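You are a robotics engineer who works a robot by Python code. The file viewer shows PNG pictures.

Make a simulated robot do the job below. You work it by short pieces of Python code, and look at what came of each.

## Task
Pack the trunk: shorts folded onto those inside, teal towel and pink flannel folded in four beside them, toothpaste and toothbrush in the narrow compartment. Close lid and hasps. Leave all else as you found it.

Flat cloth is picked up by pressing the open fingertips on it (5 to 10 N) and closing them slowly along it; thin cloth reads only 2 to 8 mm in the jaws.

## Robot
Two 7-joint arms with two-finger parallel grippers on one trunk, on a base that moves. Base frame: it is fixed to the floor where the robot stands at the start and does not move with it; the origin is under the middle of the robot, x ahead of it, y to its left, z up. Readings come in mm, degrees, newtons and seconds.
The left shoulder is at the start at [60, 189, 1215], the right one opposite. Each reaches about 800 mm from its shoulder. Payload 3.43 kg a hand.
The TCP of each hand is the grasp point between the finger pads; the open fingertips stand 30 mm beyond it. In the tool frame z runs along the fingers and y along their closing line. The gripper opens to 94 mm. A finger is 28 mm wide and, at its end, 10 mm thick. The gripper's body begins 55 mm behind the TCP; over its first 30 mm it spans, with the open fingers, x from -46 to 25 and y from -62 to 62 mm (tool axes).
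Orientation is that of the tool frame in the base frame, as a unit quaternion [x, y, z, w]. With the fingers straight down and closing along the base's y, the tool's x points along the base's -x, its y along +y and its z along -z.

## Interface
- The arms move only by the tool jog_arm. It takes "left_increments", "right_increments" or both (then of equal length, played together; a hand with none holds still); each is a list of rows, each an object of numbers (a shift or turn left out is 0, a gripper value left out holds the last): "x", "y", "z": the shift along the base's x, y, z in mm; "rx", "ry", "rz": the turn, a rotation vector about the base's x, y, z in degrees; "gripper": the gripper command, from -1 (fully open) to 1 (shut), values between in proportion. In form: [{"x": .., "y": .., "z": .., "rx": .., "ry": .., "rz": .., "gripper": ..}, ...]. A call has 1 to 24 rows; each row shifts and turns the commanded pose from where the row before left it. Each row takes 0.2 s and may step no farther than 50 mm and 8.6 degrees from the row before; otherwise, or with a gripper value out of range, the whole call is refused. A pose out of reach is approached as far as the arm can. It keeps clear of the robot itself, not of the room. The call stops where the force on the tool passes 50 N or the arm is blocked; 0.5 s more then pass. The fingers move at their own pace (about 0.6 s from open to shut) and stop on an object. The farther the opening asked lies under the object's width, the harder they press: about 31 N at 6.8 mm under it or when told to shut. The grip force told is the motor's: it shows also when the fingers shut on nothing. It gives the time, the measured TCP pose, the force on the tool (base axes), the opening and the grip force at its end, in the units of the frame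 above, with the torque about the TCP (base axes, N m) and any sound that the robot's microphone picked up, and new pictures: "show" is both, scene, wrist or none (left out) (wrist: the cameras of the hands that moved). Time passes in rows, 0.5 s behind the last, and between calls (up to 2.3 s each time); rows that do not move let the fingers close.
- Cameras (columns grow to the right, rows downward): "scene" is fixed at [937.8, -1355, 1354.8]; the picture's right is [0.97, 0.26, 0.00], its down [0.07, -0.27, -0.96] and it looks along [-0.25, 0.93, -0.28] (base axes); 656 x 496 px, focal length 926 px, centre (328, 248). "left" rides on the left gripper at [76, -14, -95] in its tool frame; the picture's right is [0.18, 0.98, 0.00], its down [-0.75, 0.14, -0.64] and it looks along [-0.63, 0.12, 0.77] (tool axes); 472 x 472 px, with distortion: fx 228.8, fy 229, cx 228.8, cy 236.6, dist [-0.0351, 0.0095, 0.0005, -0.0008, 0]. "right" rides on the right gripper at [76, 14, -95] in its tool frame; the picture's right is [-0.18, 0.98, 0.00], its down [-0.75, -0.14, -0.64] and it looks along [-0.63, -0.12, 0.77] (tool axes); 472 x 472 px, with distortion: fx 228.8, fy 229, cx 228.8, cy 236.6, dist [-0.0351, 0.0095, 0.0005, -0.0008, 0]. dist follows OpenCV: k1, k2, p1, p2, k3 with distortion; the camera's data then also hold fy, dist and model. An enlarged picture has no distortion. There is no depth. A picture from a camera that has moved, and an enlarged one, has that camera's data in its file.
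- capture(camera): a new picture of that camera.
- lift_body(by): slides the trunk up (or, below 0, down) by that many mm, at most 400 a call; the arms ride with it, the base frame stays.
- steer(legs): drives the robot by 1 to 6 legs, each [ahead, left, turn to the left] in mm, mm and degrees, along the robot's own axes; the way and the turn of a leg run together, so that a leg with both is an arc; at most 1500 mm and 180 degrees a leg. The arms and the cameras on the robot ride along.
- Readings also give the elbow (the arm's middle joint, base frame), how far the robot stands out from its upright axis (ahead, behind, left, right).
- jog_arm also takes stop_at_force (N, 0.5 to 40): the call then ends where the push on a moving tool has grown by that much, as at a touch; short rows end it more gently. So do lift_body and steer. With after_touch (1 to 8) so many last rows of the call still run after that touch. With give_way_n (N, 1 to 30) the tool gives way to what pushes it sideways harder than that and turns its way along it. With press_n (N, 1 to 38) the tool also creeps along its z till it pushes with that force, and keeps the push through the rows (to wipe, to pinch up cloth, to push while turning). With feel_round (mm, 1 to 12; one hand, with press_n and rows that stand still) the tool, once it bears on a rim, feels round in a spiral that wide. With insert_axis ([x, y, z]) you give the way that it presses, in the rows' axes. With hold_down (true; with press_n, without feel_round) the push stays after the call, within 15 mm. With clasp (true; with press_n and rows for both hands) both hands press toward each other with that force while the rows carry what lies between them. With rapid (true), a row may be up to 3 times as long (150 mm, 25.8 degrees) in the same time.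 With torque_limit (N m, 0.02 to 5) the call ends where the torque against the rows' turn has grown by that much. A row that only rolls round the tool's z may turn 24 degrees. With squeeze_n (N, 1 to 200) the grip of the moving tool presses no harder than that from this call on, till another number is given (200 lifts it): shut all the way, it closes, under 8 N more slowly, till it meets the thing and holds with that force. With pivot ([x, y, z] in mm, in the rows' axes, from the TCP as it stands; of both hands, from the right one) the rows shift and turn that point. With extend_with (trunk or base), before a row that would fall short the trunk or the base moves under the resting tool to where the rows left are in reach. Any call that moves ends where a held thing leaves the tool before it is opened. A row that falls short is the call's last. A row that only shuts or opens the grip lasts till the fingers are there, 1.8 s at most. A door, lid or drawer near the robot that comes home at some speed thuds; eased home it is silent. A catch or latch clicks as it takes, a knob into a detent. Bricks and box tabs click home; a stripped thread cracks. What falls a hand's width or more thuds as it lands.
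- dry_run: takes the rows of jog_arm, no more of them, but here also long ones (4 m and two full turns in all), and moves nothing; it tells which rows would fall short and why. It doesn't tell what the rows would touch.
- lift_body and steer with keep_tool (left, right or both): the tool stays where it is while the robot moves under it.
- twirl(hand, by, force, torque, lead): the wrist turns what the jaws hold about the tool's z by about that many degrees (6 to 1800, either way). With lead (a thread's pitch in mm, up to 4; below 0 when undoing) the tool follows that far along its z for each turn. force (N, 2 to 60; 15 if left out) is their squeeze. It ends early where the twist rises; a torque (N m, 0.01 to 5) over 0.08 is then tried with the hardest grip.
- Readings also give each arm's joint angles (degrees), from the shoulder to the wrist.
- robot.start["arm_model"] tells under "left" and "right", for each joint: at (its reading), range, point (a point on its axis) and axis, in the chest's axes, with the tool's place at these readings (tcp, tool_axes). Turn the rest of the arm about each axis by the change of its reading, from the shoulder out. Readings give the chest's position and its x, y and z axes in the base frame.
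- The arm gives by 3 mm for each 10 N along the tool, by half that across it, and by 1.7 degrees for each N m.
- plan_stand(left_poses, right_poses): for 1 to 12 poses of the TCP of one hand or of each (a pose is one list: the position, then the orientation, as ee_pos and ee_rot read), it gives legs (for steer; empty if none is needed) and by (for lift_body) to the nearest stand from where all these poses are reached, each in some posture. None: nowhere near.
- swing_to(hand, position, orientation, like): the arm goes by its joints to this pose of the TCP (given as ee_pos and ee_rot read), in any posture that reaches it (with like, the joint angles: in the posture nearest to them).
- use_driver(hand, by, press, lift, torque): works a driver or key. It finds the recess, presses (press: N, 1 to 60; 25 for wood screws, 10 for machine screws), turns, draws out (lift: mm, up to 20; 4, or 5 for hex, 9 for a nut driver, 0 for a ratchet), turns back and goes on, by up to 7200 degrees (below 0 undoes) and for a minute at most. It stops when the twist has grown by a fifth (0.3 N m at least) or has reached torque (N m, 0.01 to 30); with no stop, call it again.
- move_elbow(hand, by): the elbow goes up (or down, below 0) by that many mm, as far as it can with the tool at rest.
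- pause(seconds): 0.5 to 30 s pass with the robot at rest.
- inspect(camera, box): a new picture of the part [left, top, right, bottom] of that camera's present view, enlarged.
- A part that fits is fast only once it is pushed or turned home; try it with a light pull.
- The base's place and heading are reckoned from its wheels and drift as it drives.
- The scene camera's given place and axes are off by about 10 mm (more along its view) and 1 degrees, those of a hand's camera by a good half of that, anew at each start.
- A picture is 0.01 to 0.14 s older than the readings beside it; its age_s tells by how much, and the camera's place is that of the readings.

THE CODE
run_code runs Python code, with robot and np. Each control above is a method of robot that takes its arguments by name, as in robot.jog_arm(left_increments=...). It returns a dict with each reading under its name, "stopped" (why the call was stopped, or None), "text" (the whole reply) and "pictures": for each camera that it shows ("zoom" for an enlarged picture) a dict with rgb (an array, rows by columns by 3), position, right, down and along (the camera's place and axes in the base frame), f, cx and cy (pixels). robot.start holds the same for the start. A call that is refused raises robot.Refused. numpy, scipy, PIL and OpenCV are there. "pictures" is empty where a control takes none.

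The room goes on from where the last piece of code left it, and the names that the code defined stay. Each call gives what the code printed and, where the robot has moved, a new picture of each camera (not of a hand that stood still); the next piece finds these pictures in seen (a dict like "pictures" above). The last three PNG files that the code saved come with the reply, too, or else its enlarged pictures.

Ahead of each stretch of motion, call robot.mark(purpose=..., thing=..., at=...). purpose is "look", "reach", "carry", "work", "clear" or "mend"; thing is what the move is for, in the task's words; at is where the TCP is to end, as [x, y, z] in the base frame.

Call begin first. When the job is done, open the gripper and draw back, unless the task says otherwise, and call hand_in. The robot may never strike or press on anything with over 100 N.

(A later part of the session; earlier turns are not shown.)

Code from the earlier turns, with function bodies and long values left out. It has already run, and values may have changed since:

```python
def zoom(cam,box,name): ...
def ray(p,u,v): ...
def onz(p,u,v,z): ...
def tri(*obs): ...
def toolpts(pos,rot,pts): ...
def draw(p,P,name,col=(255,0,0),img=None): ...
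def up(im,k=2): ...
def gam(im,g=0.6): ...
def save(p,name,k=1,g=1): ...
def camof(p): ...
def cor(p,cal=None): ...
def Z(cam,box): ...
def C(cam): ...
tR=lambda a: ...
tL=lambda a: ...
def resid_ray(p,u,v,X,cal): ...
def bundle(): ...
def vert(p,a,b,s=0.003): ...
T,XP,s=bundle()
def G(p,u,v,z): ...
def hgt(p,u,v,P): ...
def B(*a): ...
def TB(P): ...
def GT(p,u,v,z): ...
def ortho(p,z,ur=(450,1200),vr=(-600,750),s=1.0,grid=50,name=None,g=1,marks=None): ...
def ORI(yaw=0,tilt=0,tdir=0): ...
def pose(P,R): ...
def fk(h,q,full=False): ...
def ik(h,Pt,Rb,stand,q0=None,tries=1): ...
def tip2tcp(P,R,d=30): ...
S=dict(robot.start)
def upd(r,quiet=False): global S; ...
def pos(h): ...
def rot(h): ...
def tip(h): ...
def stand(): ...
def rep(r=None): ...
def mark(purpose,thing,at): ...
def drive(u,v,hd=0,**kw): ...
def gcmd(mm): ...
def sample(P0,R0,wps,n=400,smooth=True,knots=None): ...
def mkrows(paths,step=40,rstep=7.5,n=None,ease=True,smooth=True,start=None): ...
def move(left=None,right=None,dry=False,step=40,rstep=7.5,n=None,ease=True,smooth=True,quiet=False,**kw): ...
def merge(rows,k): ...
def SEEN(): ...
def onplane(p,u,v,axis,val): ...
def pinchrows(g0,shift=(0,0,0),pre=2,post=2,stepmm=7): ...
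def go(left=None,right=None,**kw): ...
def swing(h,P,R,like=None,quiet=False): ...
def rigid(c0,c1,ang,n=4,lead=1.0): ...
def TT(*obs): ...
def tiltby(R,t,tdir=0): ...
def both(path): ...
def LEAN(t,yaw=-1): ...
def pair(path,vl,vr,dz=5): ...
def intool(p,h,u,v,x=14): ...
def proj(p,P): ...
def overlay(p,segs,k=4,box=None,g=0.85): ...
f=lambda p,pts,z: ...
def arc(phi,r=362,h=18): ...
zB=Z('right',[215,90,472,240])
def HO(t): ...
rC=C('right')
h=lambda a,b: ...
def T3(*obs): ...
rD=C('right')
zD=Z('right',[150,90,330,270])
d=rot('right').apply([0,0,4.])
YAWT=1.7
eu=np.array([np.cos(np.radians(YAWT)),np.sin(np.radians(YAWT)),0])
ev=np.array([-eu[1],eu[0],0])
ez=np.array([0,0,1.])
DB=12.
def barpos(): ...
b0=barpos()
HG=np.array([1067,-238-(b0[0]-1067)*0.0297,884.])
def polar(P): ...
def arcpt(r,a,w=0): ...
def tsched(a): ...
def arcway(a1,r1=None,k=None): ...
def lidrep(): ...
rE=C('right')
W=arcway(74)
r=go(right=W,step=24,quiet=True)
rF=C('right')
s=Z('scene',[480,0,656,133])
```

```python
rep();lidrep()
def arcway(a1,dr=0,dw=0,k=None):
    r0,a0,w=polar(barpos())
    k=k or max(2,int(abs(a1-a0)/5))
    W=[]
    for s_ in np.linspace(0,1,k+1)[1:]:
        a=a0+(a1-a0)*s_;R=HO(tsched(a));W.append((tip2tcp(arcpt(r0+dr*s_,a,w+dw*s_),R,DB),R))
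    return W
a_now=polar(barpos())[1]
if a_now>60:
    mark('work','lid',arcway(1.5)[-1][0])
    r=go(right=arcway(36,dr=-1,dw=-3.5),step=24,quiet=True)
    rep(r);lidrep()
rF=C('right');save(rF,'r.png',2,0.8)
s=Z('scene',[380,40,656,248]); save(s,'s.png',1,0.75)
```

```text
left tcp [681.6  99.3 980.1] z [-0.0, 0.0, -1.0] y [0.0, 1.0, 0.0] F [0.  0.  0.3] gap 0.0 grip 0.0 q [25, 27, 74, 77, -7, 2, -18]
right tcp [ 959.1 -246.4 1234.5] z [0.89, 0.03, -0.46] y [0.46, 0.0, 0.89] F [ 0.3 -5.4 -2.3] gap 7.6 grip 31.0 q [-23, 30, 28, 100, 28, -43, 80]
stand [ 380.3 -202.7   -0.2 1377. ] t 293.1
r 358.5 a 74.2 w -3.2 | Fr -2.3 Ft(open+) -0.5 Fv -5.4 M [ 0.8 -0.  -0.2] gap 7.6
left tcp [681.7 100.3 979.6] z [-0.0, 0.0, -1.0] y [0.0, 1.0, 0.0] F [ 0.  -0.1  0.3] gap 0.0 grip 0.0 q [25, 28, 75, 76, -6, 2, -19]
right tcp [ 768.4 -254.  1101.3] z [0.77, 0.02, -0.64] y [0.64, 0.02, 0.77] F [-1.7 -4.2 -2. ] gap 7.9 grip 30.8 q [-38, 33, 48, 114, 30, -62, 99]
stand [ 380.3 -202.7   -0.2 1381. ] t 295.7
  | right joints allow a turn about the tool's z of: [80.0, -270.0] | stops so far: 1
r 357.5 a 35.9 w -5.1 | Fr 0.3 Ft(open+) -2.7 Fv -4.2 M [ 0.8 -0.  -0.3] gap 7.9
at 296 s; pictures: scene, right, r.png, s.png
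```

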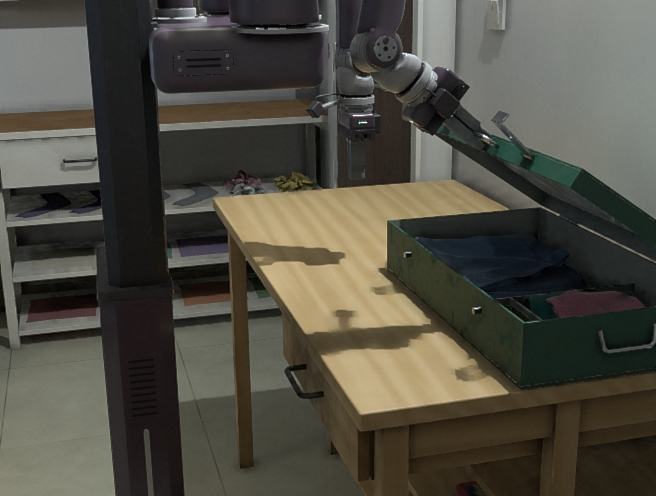

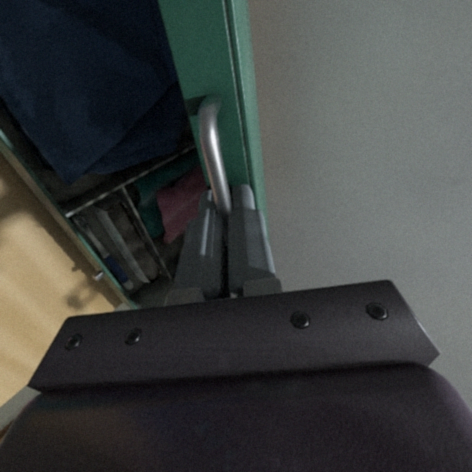

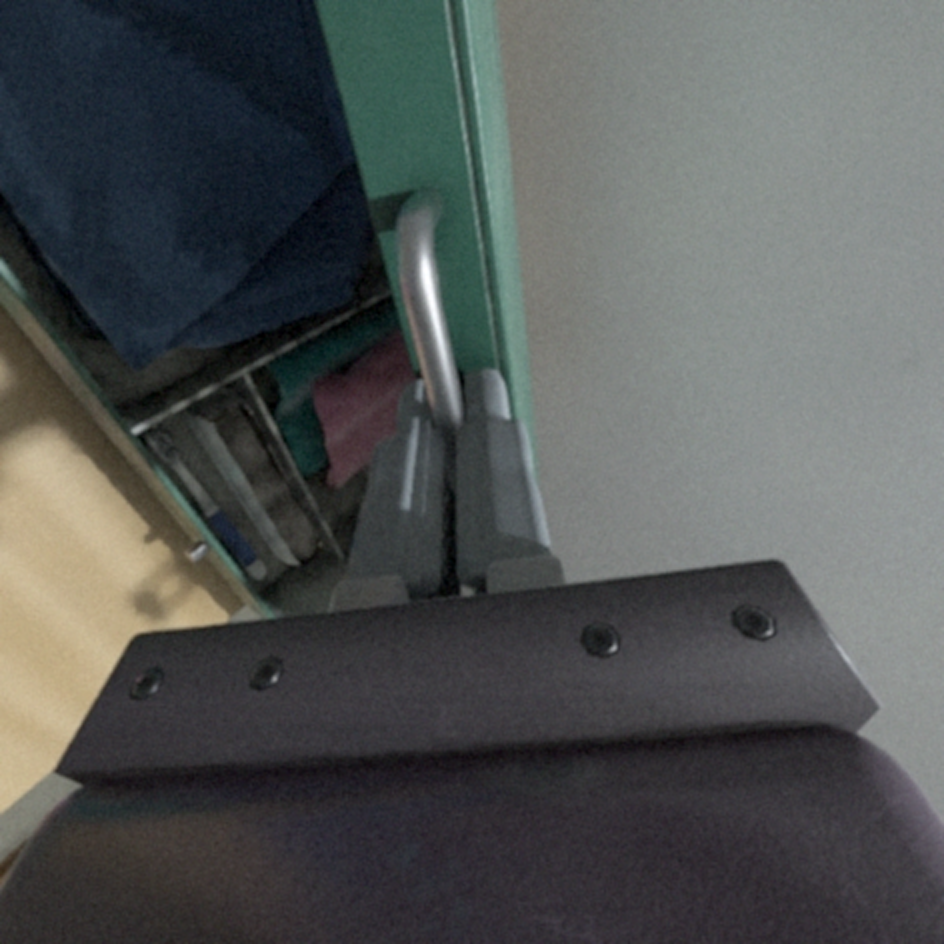

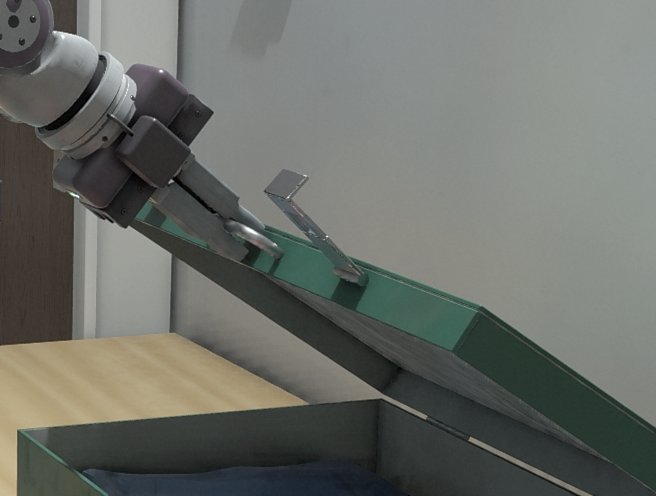

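```python
r=go(right=arcway(6,dr=0,dw=-1.5),step=24,quiet=True)
lidrep()
r0,a0,w=polar(barpos())
F=TB(S['right_contact_force'])
if np.linalg.norm(F)<16 and not r['stopped']:
    r=go(right=arcway(-0.8,k=3),step=8,stop_at_force=7,quiet=True)
    rep(r);lidrep()
rF=C('right');save(rF,'r.png',2,0.8)
s=Z('scene',[370,170,620,358]); save(s,'s.png',1,0.75)
```

```text
r 357.3 a 6.2 w -4.7 | Fr 0.8 Ft(open+) -4.4 Fv 0.3 M [ 0.6 -0.  -0.3] gap 7.6
STOPPED: stopped in row 6 (right hand): the force on the tool changed by as much as was asked; the commanded pose now lies on the row's line, as far along as the tool got
left tcp [682.1 101.5 979.2] z [-0.0, 0.0, -1.0] y [0.0, 1.0, 0.0] F [-0.1  0.2  0.5] gap 0.0 grip 0.0 q [25, 27, 74, 77, -6, 2, -19]
right tcp [ 702.  -255.2  904. ] z [0.67, 0.03, -0.74] y [0.74, 0.03, 0.68] F [ 0.2  1.5 -2.2] gap 7.6 grip 30.9 q [-47, 72, 49, 85, 32, -64, 111]
stand [ 380.4 -202.7   -0.2 1375.5] t 300.0
  | right joints allow a turn about the tool's z of: [60.0, -280.0] | stops so far: 1 | stopped in row 6 (right hand): the force on the tool changed by as much as was asked; the commanded pose now lies on the row's line, as far along as the tool got
STOPPED: stopped in row 6 (right hand): the force on the tool changed by as much as was asked; the commanded pose now lies on the row's line, as far along as the tool got
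left tcp [682.1 101.5 979.2] z [-0.0, 0.0, -1.0] y [0.0, 1.0, 0.0] F [-0.1  0.2  0.5] gap 0.0 grip 0.0 q [25, 27, 74, 77, -6, 2, -19]
right tcp [ 702.  -255.2  904. ] z [0.67, 0.03, -0.74] y [0.74, 0.03, 0.68] F [ 0.2  1.5 -2.2] gap 7.6 grip 30.9 q [-47, 72, 49, 85, 32, -64, 111]
stand [ 380.4 -202.7   -0.2 1375.5] t 300.0
  | right joints allow a turn about the tool's z of: [60.0, -280.0] | stops so far: 1 | stopped in row 6 (right hand): the force on the tool changed by as much as was asked; the commanded pose now lies on the row's line, as far along as the tool got
r 357.4 a 1.8 w -4.3 | Fr -0.3 Ft(open+) -2.2 Fv 1.5 M [ 0.4  0.  -0. ] gap 7.6
at 300 s; pictures: scene, right, r.png, s.png
```

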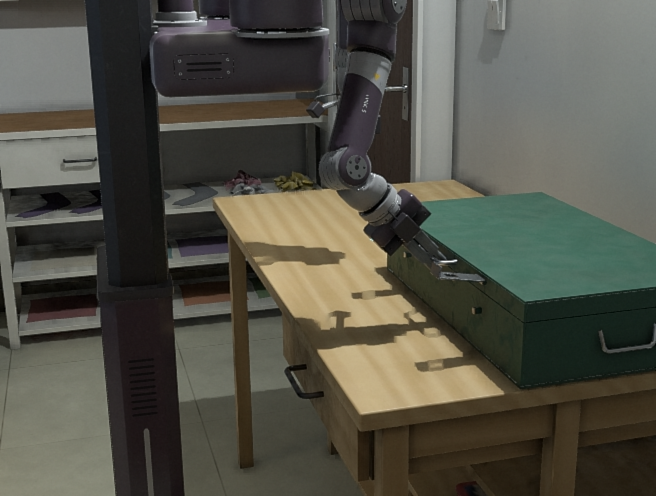

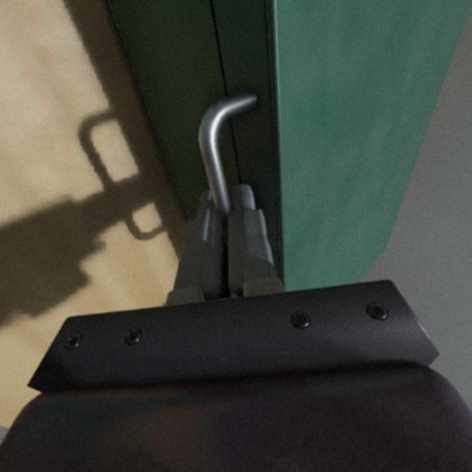

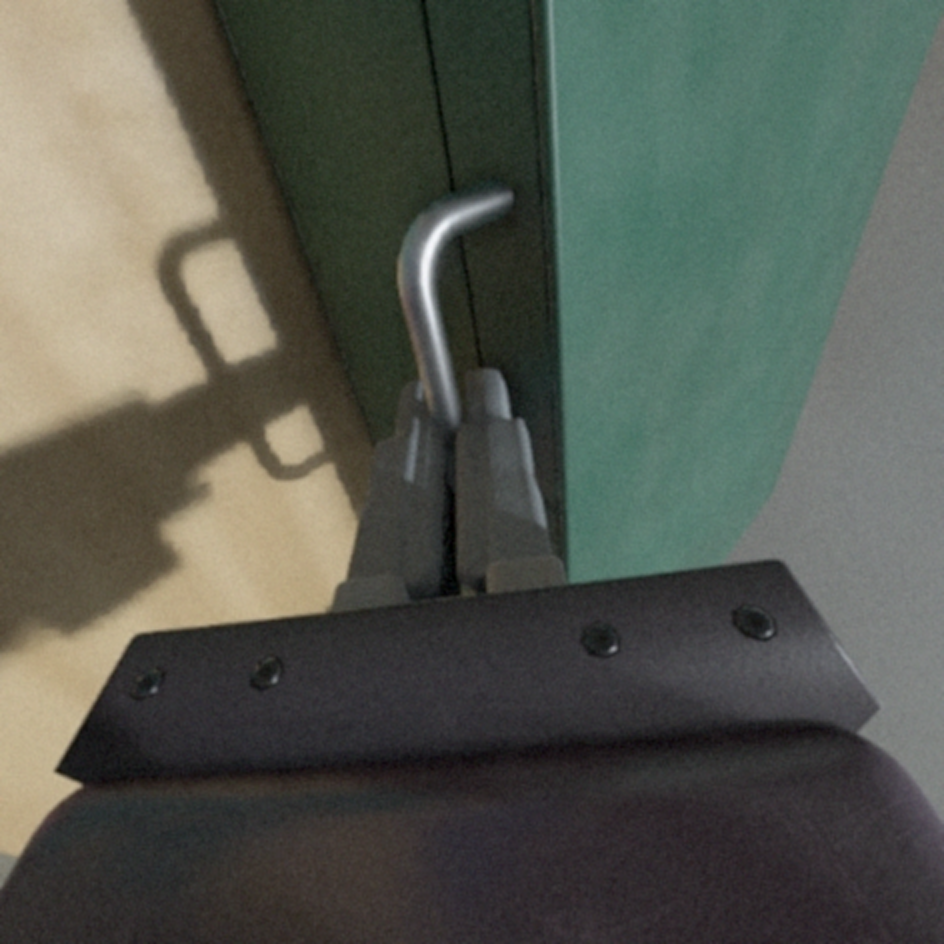

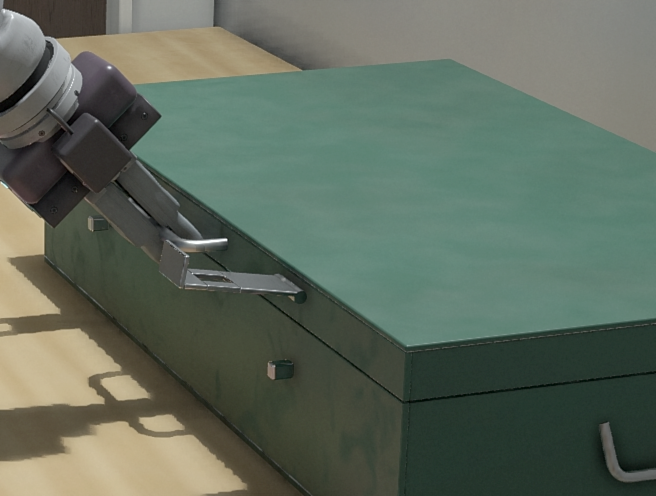

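```python
rep()
sH=Z('scene',[410,240,520,323]); save(sH,'s.png',1,0.7)
lC=C('left');save(lC,'l.png',2,0.8)
zlC=Z('left',[0,90,140,230]);save(zlC,'z.png',2,0.75)
```

```text
left tcp [682.1 101.5 979.2] z [-0.0, 0.0, -1.0] y [0.0, 1.0, 0.0] F [-0.1  0.2  0.5] gap 0.0 grip 0.0 q [25, 27, 74, 77, -6, 2, -19]
right tcp [ 702.  -255.2  904. ] z [0.67, 0.03, -0.74] y [0.74, 0.03, 0.68] F [ 0.2  1.5 -2.2] gap 7.6 grip 30.9 q [-47, 72, 49, 85, 32, -64, 111]
stand [ 380.4 -202.7   -0.2 1375.5] t 300.0
at 300 s; pictures: s.png, l.png, z.png
```

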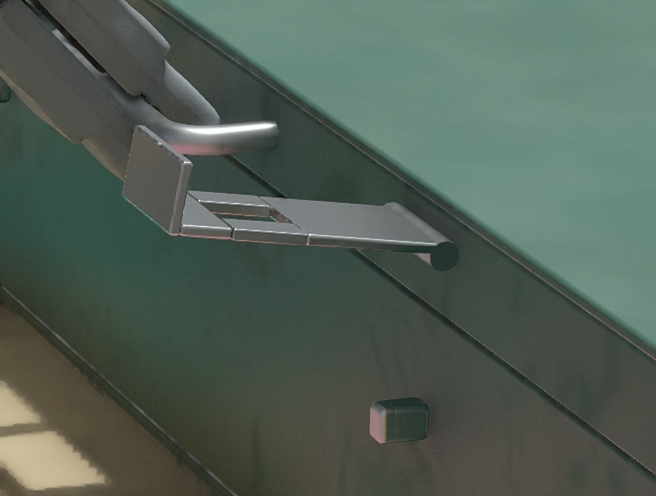

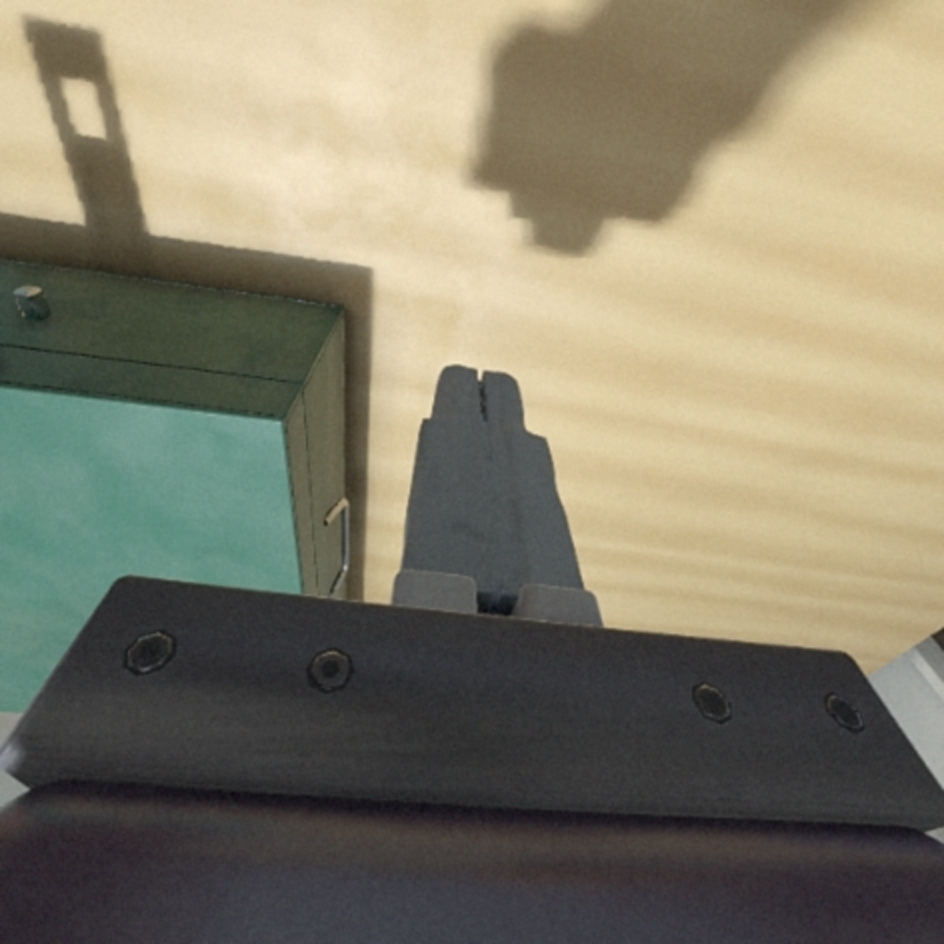

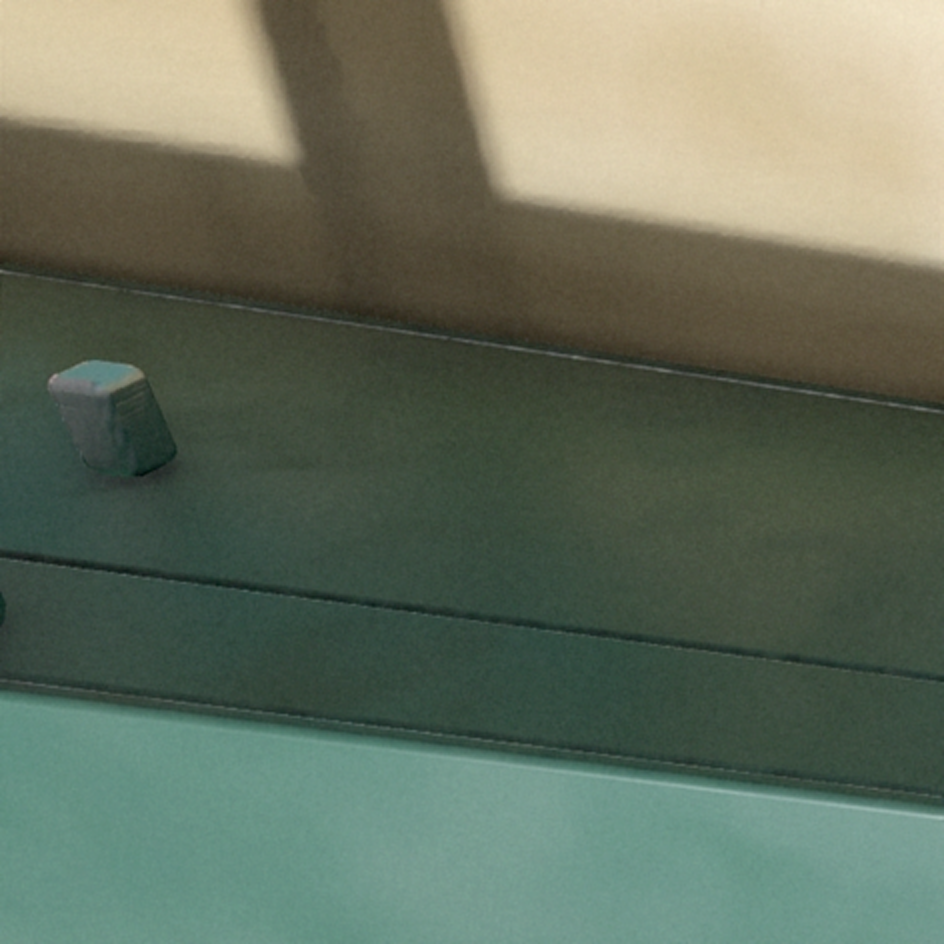

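```python
vv=-418
pts={'barrel end':(444,256),'plate near edge@slot start':(307,241),'slot end':(232,235),'tip':(176,232),'lip top':(187,163),'handle foot':(272,135)}
for k,(a,b) in pts.items(): print(k,np.round(onplane(sH,a,b,1,vv if k!='handle foot' else -296)-[0,0,T],1))
for k,(a,b) in {'staple top out':(384,408),'staple bot out':(384,443),'staple top wall':(428,402),'staple bot wall':(428,437)}.items(): print(k,np.round(onplane(sH,a,b,1,vv+11)-[0,0,T],1))
print('rim at barrel',[np.round(onplane(sH,a,b,2,T+100)-[0,0,T],1) for a,b in [(400,284),(450,322),(500,360)]])
print('left: staple wall',np.round(onplane(zlC,*h(130,455),0,728.7)-[0,0,T],1),'rim',np.round(onplane(zlC,*h(100,570),0,728.7)-[0,0,T],1),'lid top',np.round(onplane(zlC,*h(100,708),0,728.7)-[0,0,T],1),'barrel',np.round(onplane(zlC,*h(2,608),0,724.7)-[0,0,T],1))
print('right bar',barpos()-[0,0,T])
```

```text
barrel end [ 745.2 -418.   113.4]
plate near edge@slot start [ 707.4 -418.   121.5]
slot end [ 687.  -418.   125.2]
tip [ 671.9 -418.   127.6]
lip top [ 674.4 -418.   145.5]
handle foot [ 750.5 -296.   107.5]
staple top out [ 735.2 -407.    69.4]
staple bot out [ 735.6 -407.    59.7]
staple top wall [ 747.5 -407.    69.6]
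staple bot wall [ 747.9 -407.    59.9]
rim at barrel [array([ 742. , -399.5,  100. ]), array([ 742. , -429.7,  100. ]), array([ 742. , -458.7,  100. ])]
left: staple wall [ 728.7 -104.2   66.6] rim [728.7 -86.5  99.2] lid top [728.7 -66.4 129.4] barrel [724.7 -83.7 117.4]
right bar [ 710.1 -254.9  115.9]
at 300 s; pictures: none, as the robot has not moved
```

```python
HR=np.array([736.5,-399,T+120]);HL=np.array([724.8,-103,T+116])
RRh=HO(20);RLh=ORI(1.7,20,1.7)
def rel(Hh,du,dz): return Hh+du*eu+dz*ez
P0=pos('right');R0=rot('right');zt_=TB(R0.apply([0,0,1]))
mark('clear','lid handle',P0-34*zt_)
r=upd(robot.jog_arm(right_increments=[{'gripper':gcmd(16.5)},{}]),True)
r=go(right=[(P0-34*zt_,R0)],n=2,quiet=True)
PRa=tip2tcp(rel(HR,-70,55),RRh);PLa=tip2tcp(rel(HL,-72,58),RLh)
mark('reach','hasps',PRa)
WR=[(tip2tcp((678,-290,T+175),HO(33)),HO(33),0),(PRa,RRh,0)]
WL=[((665,0,T+205),ORI(1,4,0),0),(PLa,RLh,0)]
r=go(left=WL,right=WR,step=36)
rG=C('right');save(rG,'r.png',2,0.8)
lG=C('left');save(lG,'l.png',2,0.8)
s=Z('scene',[330,190,520,333]); save(s,'s.png',1,0.75)
```

```text
Traceback (most recent call last):
  File "code136", line 12, in <module>
    r=go(left=WL,right=WR,step=36)
  File "code28", line 8, in go
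    raise RuntimeError('not run: '+r['text'])
RuntimeError: not run: left hand would fall short: row 7 (row 7: the arm would meet the robot's body; short by 3.0 mm and 0.0 degrees; the last pose is in reach with the trunk moved by -400.0 mm; with extend_with the robot looks for a place from which the rows are in reach)
right hand would fall short: row 3 (row 3: the arm would meet the robot's body; short by 9.0 mm and 1.0 degrees; another posture of the arm reaches the last pose; with extend_with the robot looks for a place from which the rows are in reach)
at 302 s; pictures: scene, right
```

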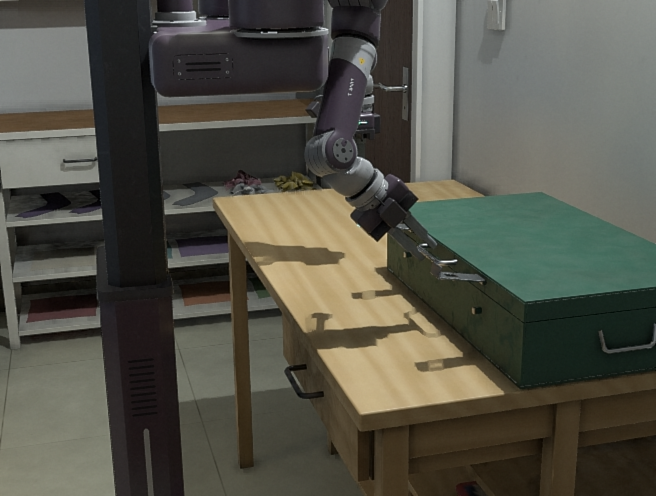

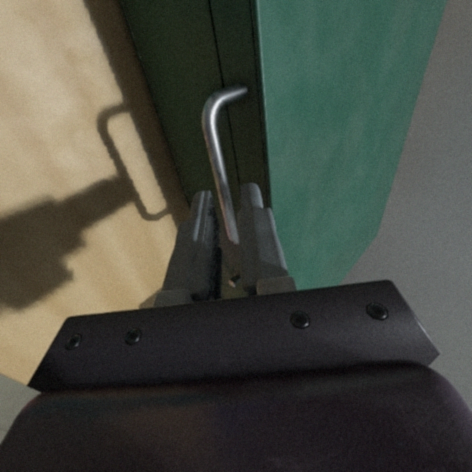

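```python
mark('reach','hasps',PRa)
drive(300,-203,0)
WR=[(tip2tcp((640,-315,T+172),HO(32)),HO(32),0),(PRa,RRh,0)]
WL=[((635,0,T+205),ORI(1,4,0),0),(PLa,RLh,0)]
r=go(left=WL,right=WR,step=36)
rG=C('right');save(rG,'r.png',2,0.8)
lG=C('left');save(lG,'l.png',2,0.8)
s=Z('scene',[330,190,520,333]); save(s,'s.png',1,0.75)
```

```text
left tcp [603.2 102.1 979.5] z [0.0, 0.0, -1.0] y [0.0, 1.0, 0.0] F [-0.4  0.1 -0.1] gap 0.0 grip 0.2 q [25, 26, 74, 78, -6, 2, -19]
right tcp [ 602.2 -255.1  929.3] z [0.68, 0.03, -0.73] y [0.73, 0.03, 0.68] F [0.3 0.3 0. ] gap 16.8 grip 0.0 q [-52, 69, 48, 95, 35, -67, 116]
stand [ 303.7 -200.9    0.1 1372. ] t 304.0
  | stops so far: 1
left tcp [ 642.4 -107.2  982. ] z [0.34, 0.01, -0.94] y [-0.03, 1.0, -0.0] F [-0.3  0.4 -0.1] gap 0.0 grip 0.1 q [-25, 31, 73, 84, 20, -26, 7]
right tcp [ 656.7 -401.7  982.3] z [0.34, 0.01, -0.94] y [0.94, 0.03, 0.34] F [ 0.2  0.7 -0.1] gap 0.0 grip 23.7 q [4, 52, 40, 109, -3, -40, 88]
stand [ 303.9 -200.9    0.1 1382.1] t 306.6
  | left joints allow a turn about the tool's z of: [180.0, -180.0] | right joints allow a turn about the tool's z of: [80.0, -260.0] | stops so far: 1
at 307 s; pictures: scene, right, left, r.png, l.png, s.png
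```

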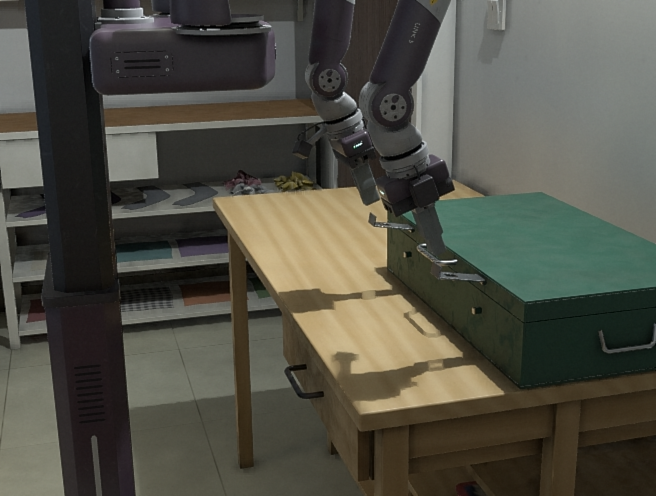

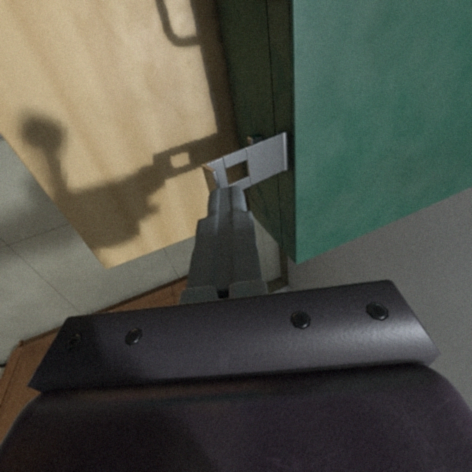

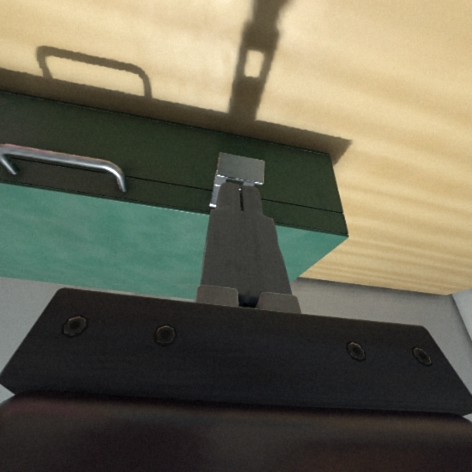

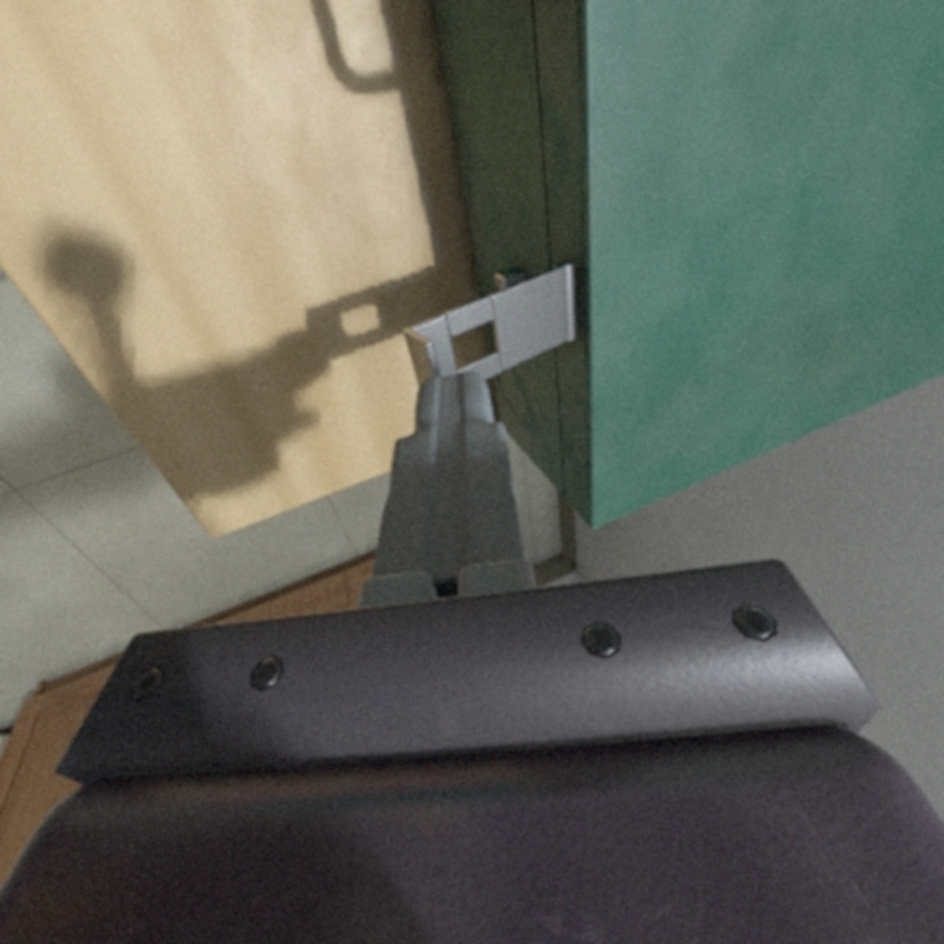

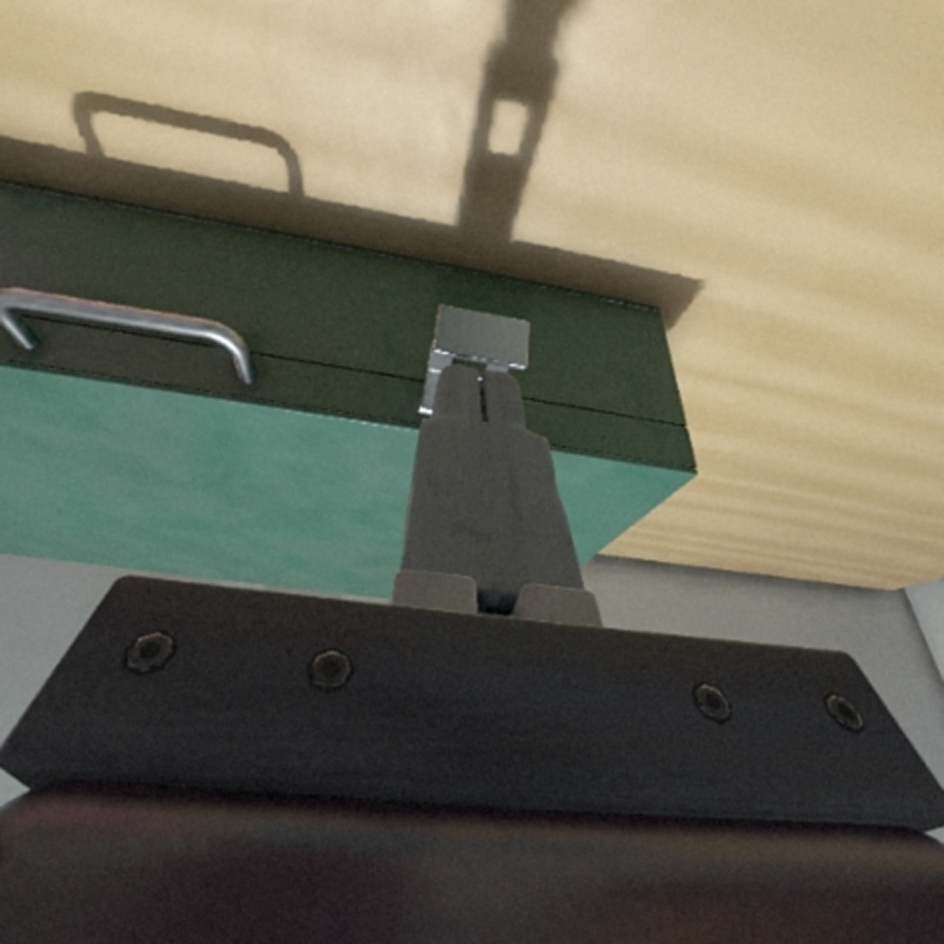

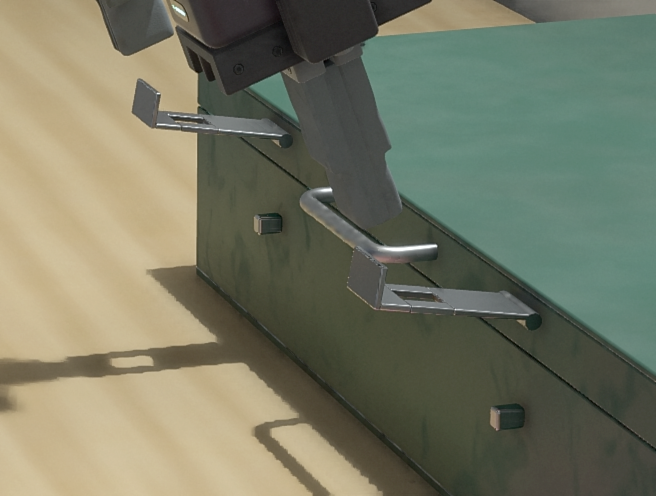

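```python
print('tips',tip('left')-[0,0,T],tip('right')-[0,0,T])
for zz in (119,124): print('R barrel top',zz,f(rG,[(572,266),(575,339)],zz))
for zz in (150,155): print('R lip top',zz,f(rG,[(407,330)],zz))
print('R plate tip',f(rG,[(430,346)],136),'lid top edge',f(rG,[(589,100),(592,300),(594,525)],134),'base',f(rG,[(440,80),(462,250)],5))
for zz in (148,152): print('L lip top',zz,f(lG,[(434,349),(527,368)],zz))
print('L lip bottom',f(lG,[(440,306),(529,321)],128))
print('L barrel',f(lG,[(421,411)],117),'lid top edge',f(lG,[(100,376),(400,425),(696,472)],129),'rim',f(lG,[(300,360),(685,426)],100),'base',f(lG,[(200,218),(657,307)],0))
for k,(a,b),v in [('R lip top near',(385,267),-418),('R tip far corner',(402,208),-418),('R tip near corner',(358,228),-418),('R barrel',(533,321),-418),('L lip top near',(158,96),-122),('L barrel',(286,141),-122),('L tip far',(173,35),-118),('L tip near',(122,55),-118)]:
    print(k,np.round(onplane(s,a,b,1,v)-[0,0,T],1))
```

```text
tips [ 652.6 -106.8  174.6] [ 666.9 -401.3  174.9]
R barrel top 119 [[741.7, -385.0], [742.8, -417.3]]
R barrel top 124 [[738.8, -383.3], [739.7, -414.7]]
R lip top 150 [[662.6, -379.9]]
R lip top 155 [[661.7, -378.1]]
R plate tip [[672.0, -393.2]] lid top edge [[740.0, -330.7], [741.7, -395.3], [745.4, -526.7]] base [[735.4, -312.8], [733.3, -394.9]]
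L lip top 148 [[658.3, -120.3], [658.5, -88.1]]
L lip top 152 [[654.3, -120.5], [654.5, -89.6]]
L lip bottom [[657.4, -120.1], [655.7, -88.0]]
L barrel [[732.9, -117.7]] lid top edge [[732.2, -262.8], [731.0, -127.0], [727.2, 30.1]] rim [[731.1, -181.0], [726.0, 28.8]] base [[736.1, -264.0], [727.1, 29.9]]
R lip top near [ 674.6 -418.   145.9]
R tip far corner [ 681.8 -418.   171.7]
R tip near corner [ 661.8 -418.   164.7]
R barrel [ 745.1 -418.   113.8]
L lip top near [ 670.7 -122.   146.1]
L barrel [ 741.4 -122.   115.7]
L tip far [ 680.1 -118.   176.8]
L tip near [ 652.6 -118.   168.4]
at 307 s; pictures: none, as the robot has not moved
```

```python
HR=np.array([740,-400,T+120.5]);HL=np.array([727,-104,T+117.5]);RE=77.2
def hpose(hand,th,off=1.0,rad=RE):
    t=float(np.interp(-th,[-40,0,30,62,77,90],[20,20,30,48,54,54]))
    R=HO(t) if hand=='right' else ORI(1.7,t,1.7)
    Hh=HR if hand=='right' else HL
    a=np.radians(th);E=rel(Hh,-rad*np.cos(a),rad*np.sin(a))
    far=np.cos(np.radians(t))*eu+np.sin(np.radians(t))*ez
    return tip2tcp(E-off*far,R),R
ths=[24,10,-5,-20,-35,-50,-62]
WR=[hpose('right',a) for a in ths];WL=[hpose('left',a) for a in ths]
move(WL+[hpose('left',-80)],WR+[hpose('right',-80)],dry=True,step=14)
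mark('work','hasps',WR[-1][0])
r=go(left=WL,right=WR,step=13,rstep=5)
rH=C('right');save(rH,'r.png',2,0.75)
lH=C('left');save(lH,'l.png',2,0.75)
s=Z('scene',[350,210,520,338]); save(s,'s.png',1,0.7)
```

```text
dry 13 rows: every row is in reach
left tcp [ 665.8 -106.1  849.3] z [0.75, 0.02, -0.67] y [-0.03, 1.0, -0.0] F [-2.6  0.9  6.1] gap 0.0 grip 0.0 q [-33, 79, 70, 44, 29, -60, 9]
right tcp [ 679.3 -401.3  851.1] z [0.75, 0.02, -0.67] y [0.67, 0.02, 0.75] F [-1.   1.3  0.1] gap 0.0 grip 23.8 q [6, 90, 44, 72, -6, -74, 87]
stand [ 303.9 -200.9    0.1 1382.2] t 309.6
  | left joints allow a turn about the tool's z of: [180.0, -70.0] | right joints allow a turn about the tool's z of: [80.0, -260.0] | stops so far: 1
at 310 s; pictures: scene, right, left, r.png, l.png, s.png
```

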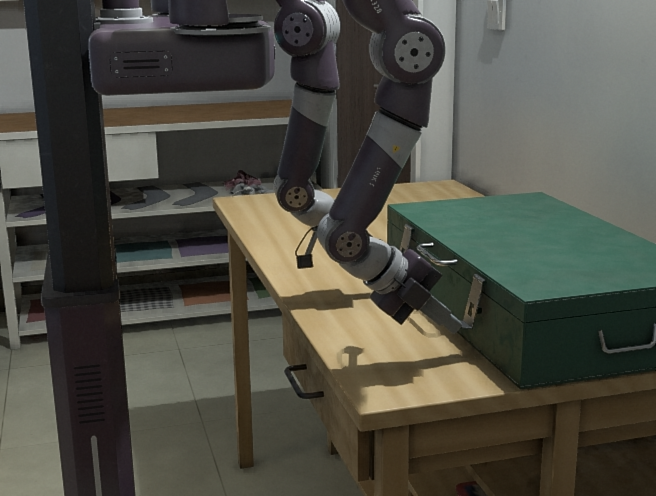

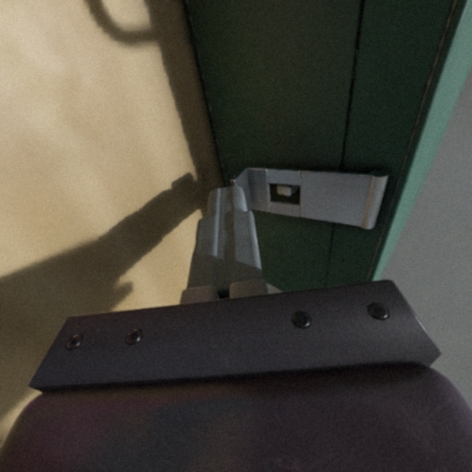

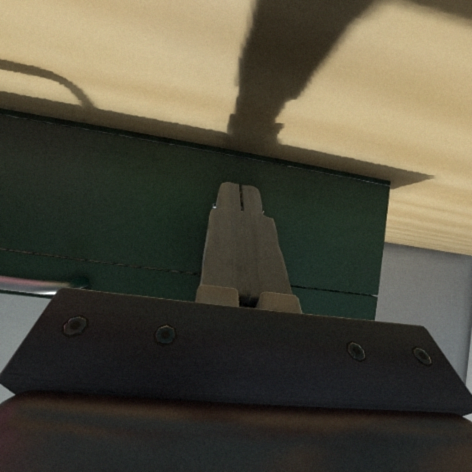

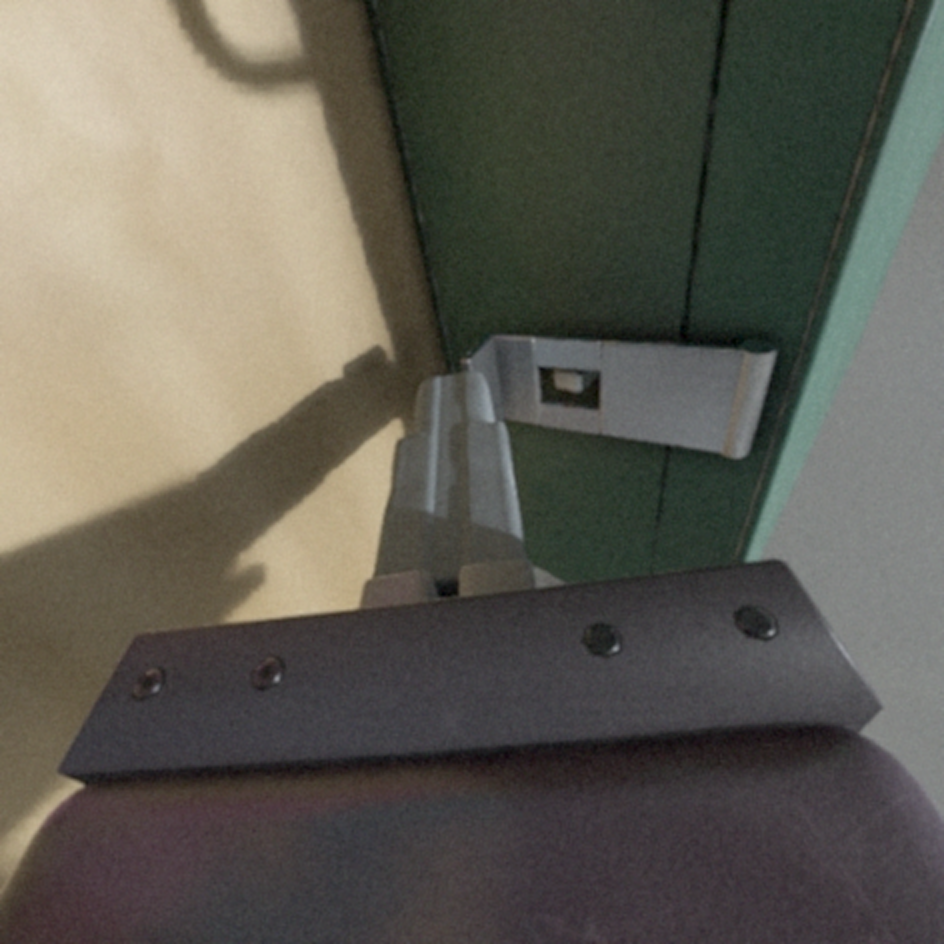

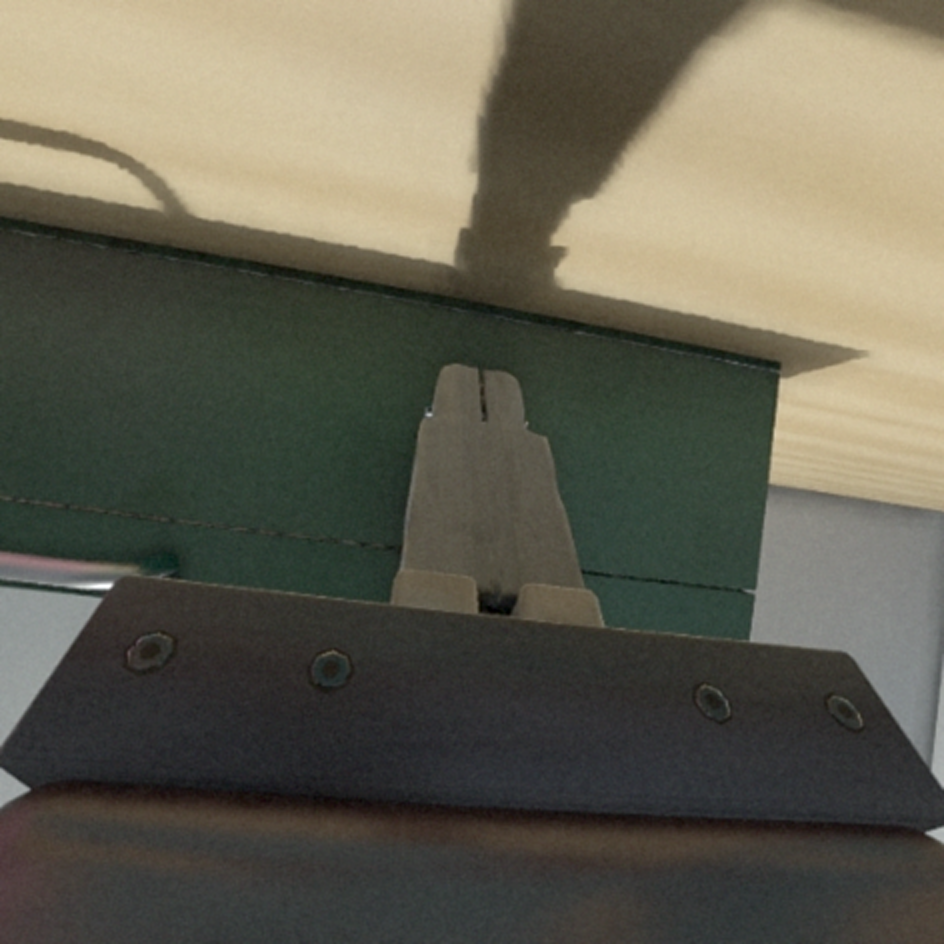

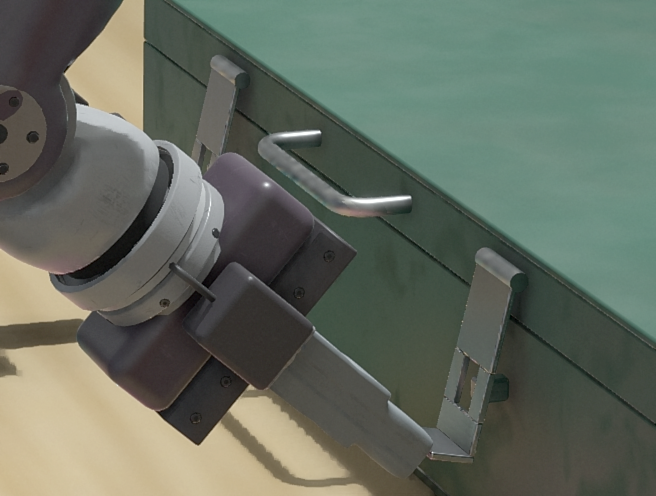

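```python
W=[hpose('right',a,off=-1) for a in (-70,-79)]
mark('work','right hasp',W[-1][0])
r=go(right=W,step=5,stop_at_force=24)
print(r['text'])
print(tip('right')-HR)
rH=C('right');save(rH,'r.png',2,0.75)
s=Z('scene',[430,250,520,340]); save(s,'s.png',1,0.7)
```

```text
left tcp [ 665.4 -106.1  848.6] z [0.74, 0.02, -0.67] y [-0.03, 1.0, -0.0] F [-1.1  0.7  0.4] gap 0.0 grip 0.2 q [-33, 79, 70, 44, 29, -59, 9]
right tcp [ 695.2 -401.4  843.1] z [0.8, 0.02, -0.59] y [0.59, 0.02, 0.8] F [-13.6   0.1   6.5] gap 0.0 grip 24.2 q [5, 95, 42, 66, -6, -76, 87]
stand [ 303.8 -200.9    0.  1382.1] t 311.3
  | right joints allow a turn about the tool's z of: [80.0, -260.0] | stops so far: 1
t: 311.3
left_ee_pos: [633.4, 229.8, 848.6]
left_ee_rot: [-0.242, 0.881, 0.107, 0.392]
left_contact_force: [-1.3, 0.1, 0.4]
left_moment: [-0.03, -0.06, -0.05]
left_finger_gap: 0.0
left_gripper_force: 0.2
left_joint angles: [-32.8, 79.3, 70.1, 43.6, 29.2, -59.0, 8.7]
left_elbow: [530.0, 150.9, 1256.9]
right_ee_pos: [802.6, -14.0, 843.1]
right_ee_rot: [0.442, 0.776, 0.392, 0.223]
right_contact_force: [-12.0, -6.5, 6.5]
right_moment: [-0.02, 0.01, 0.02]
right_finger_gap: 0.0
right_gripper_force: 24.2
right_joint angles: [5.3, 95.2, 42.0, 65.5, -5.8, -76.1, 87.3]
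right_elbow: [727.0, -68.9, 1228.0]
right joints allow a turn about the tool's z of: [80.0, -260.0]
trunk travel left (down, up): [-952.0, 38.0]
robot x, y, heading: [363.1, -28.4, 29.0]
stands out: [420.0, 260.0, 280.0, 260.0]
chest position: [362.2, -30.5, 1382.1]
chest axes: [[0.8743, 0.4855, 0.0011], [-0.4855, 0.8743, 0.0004], [-0.0007, -0.0009, 1.0]]
stops so far: 1
[-20.7  -0.6 -74.4]
at 311 s; pictures: scene, right, r.png, s.png
```

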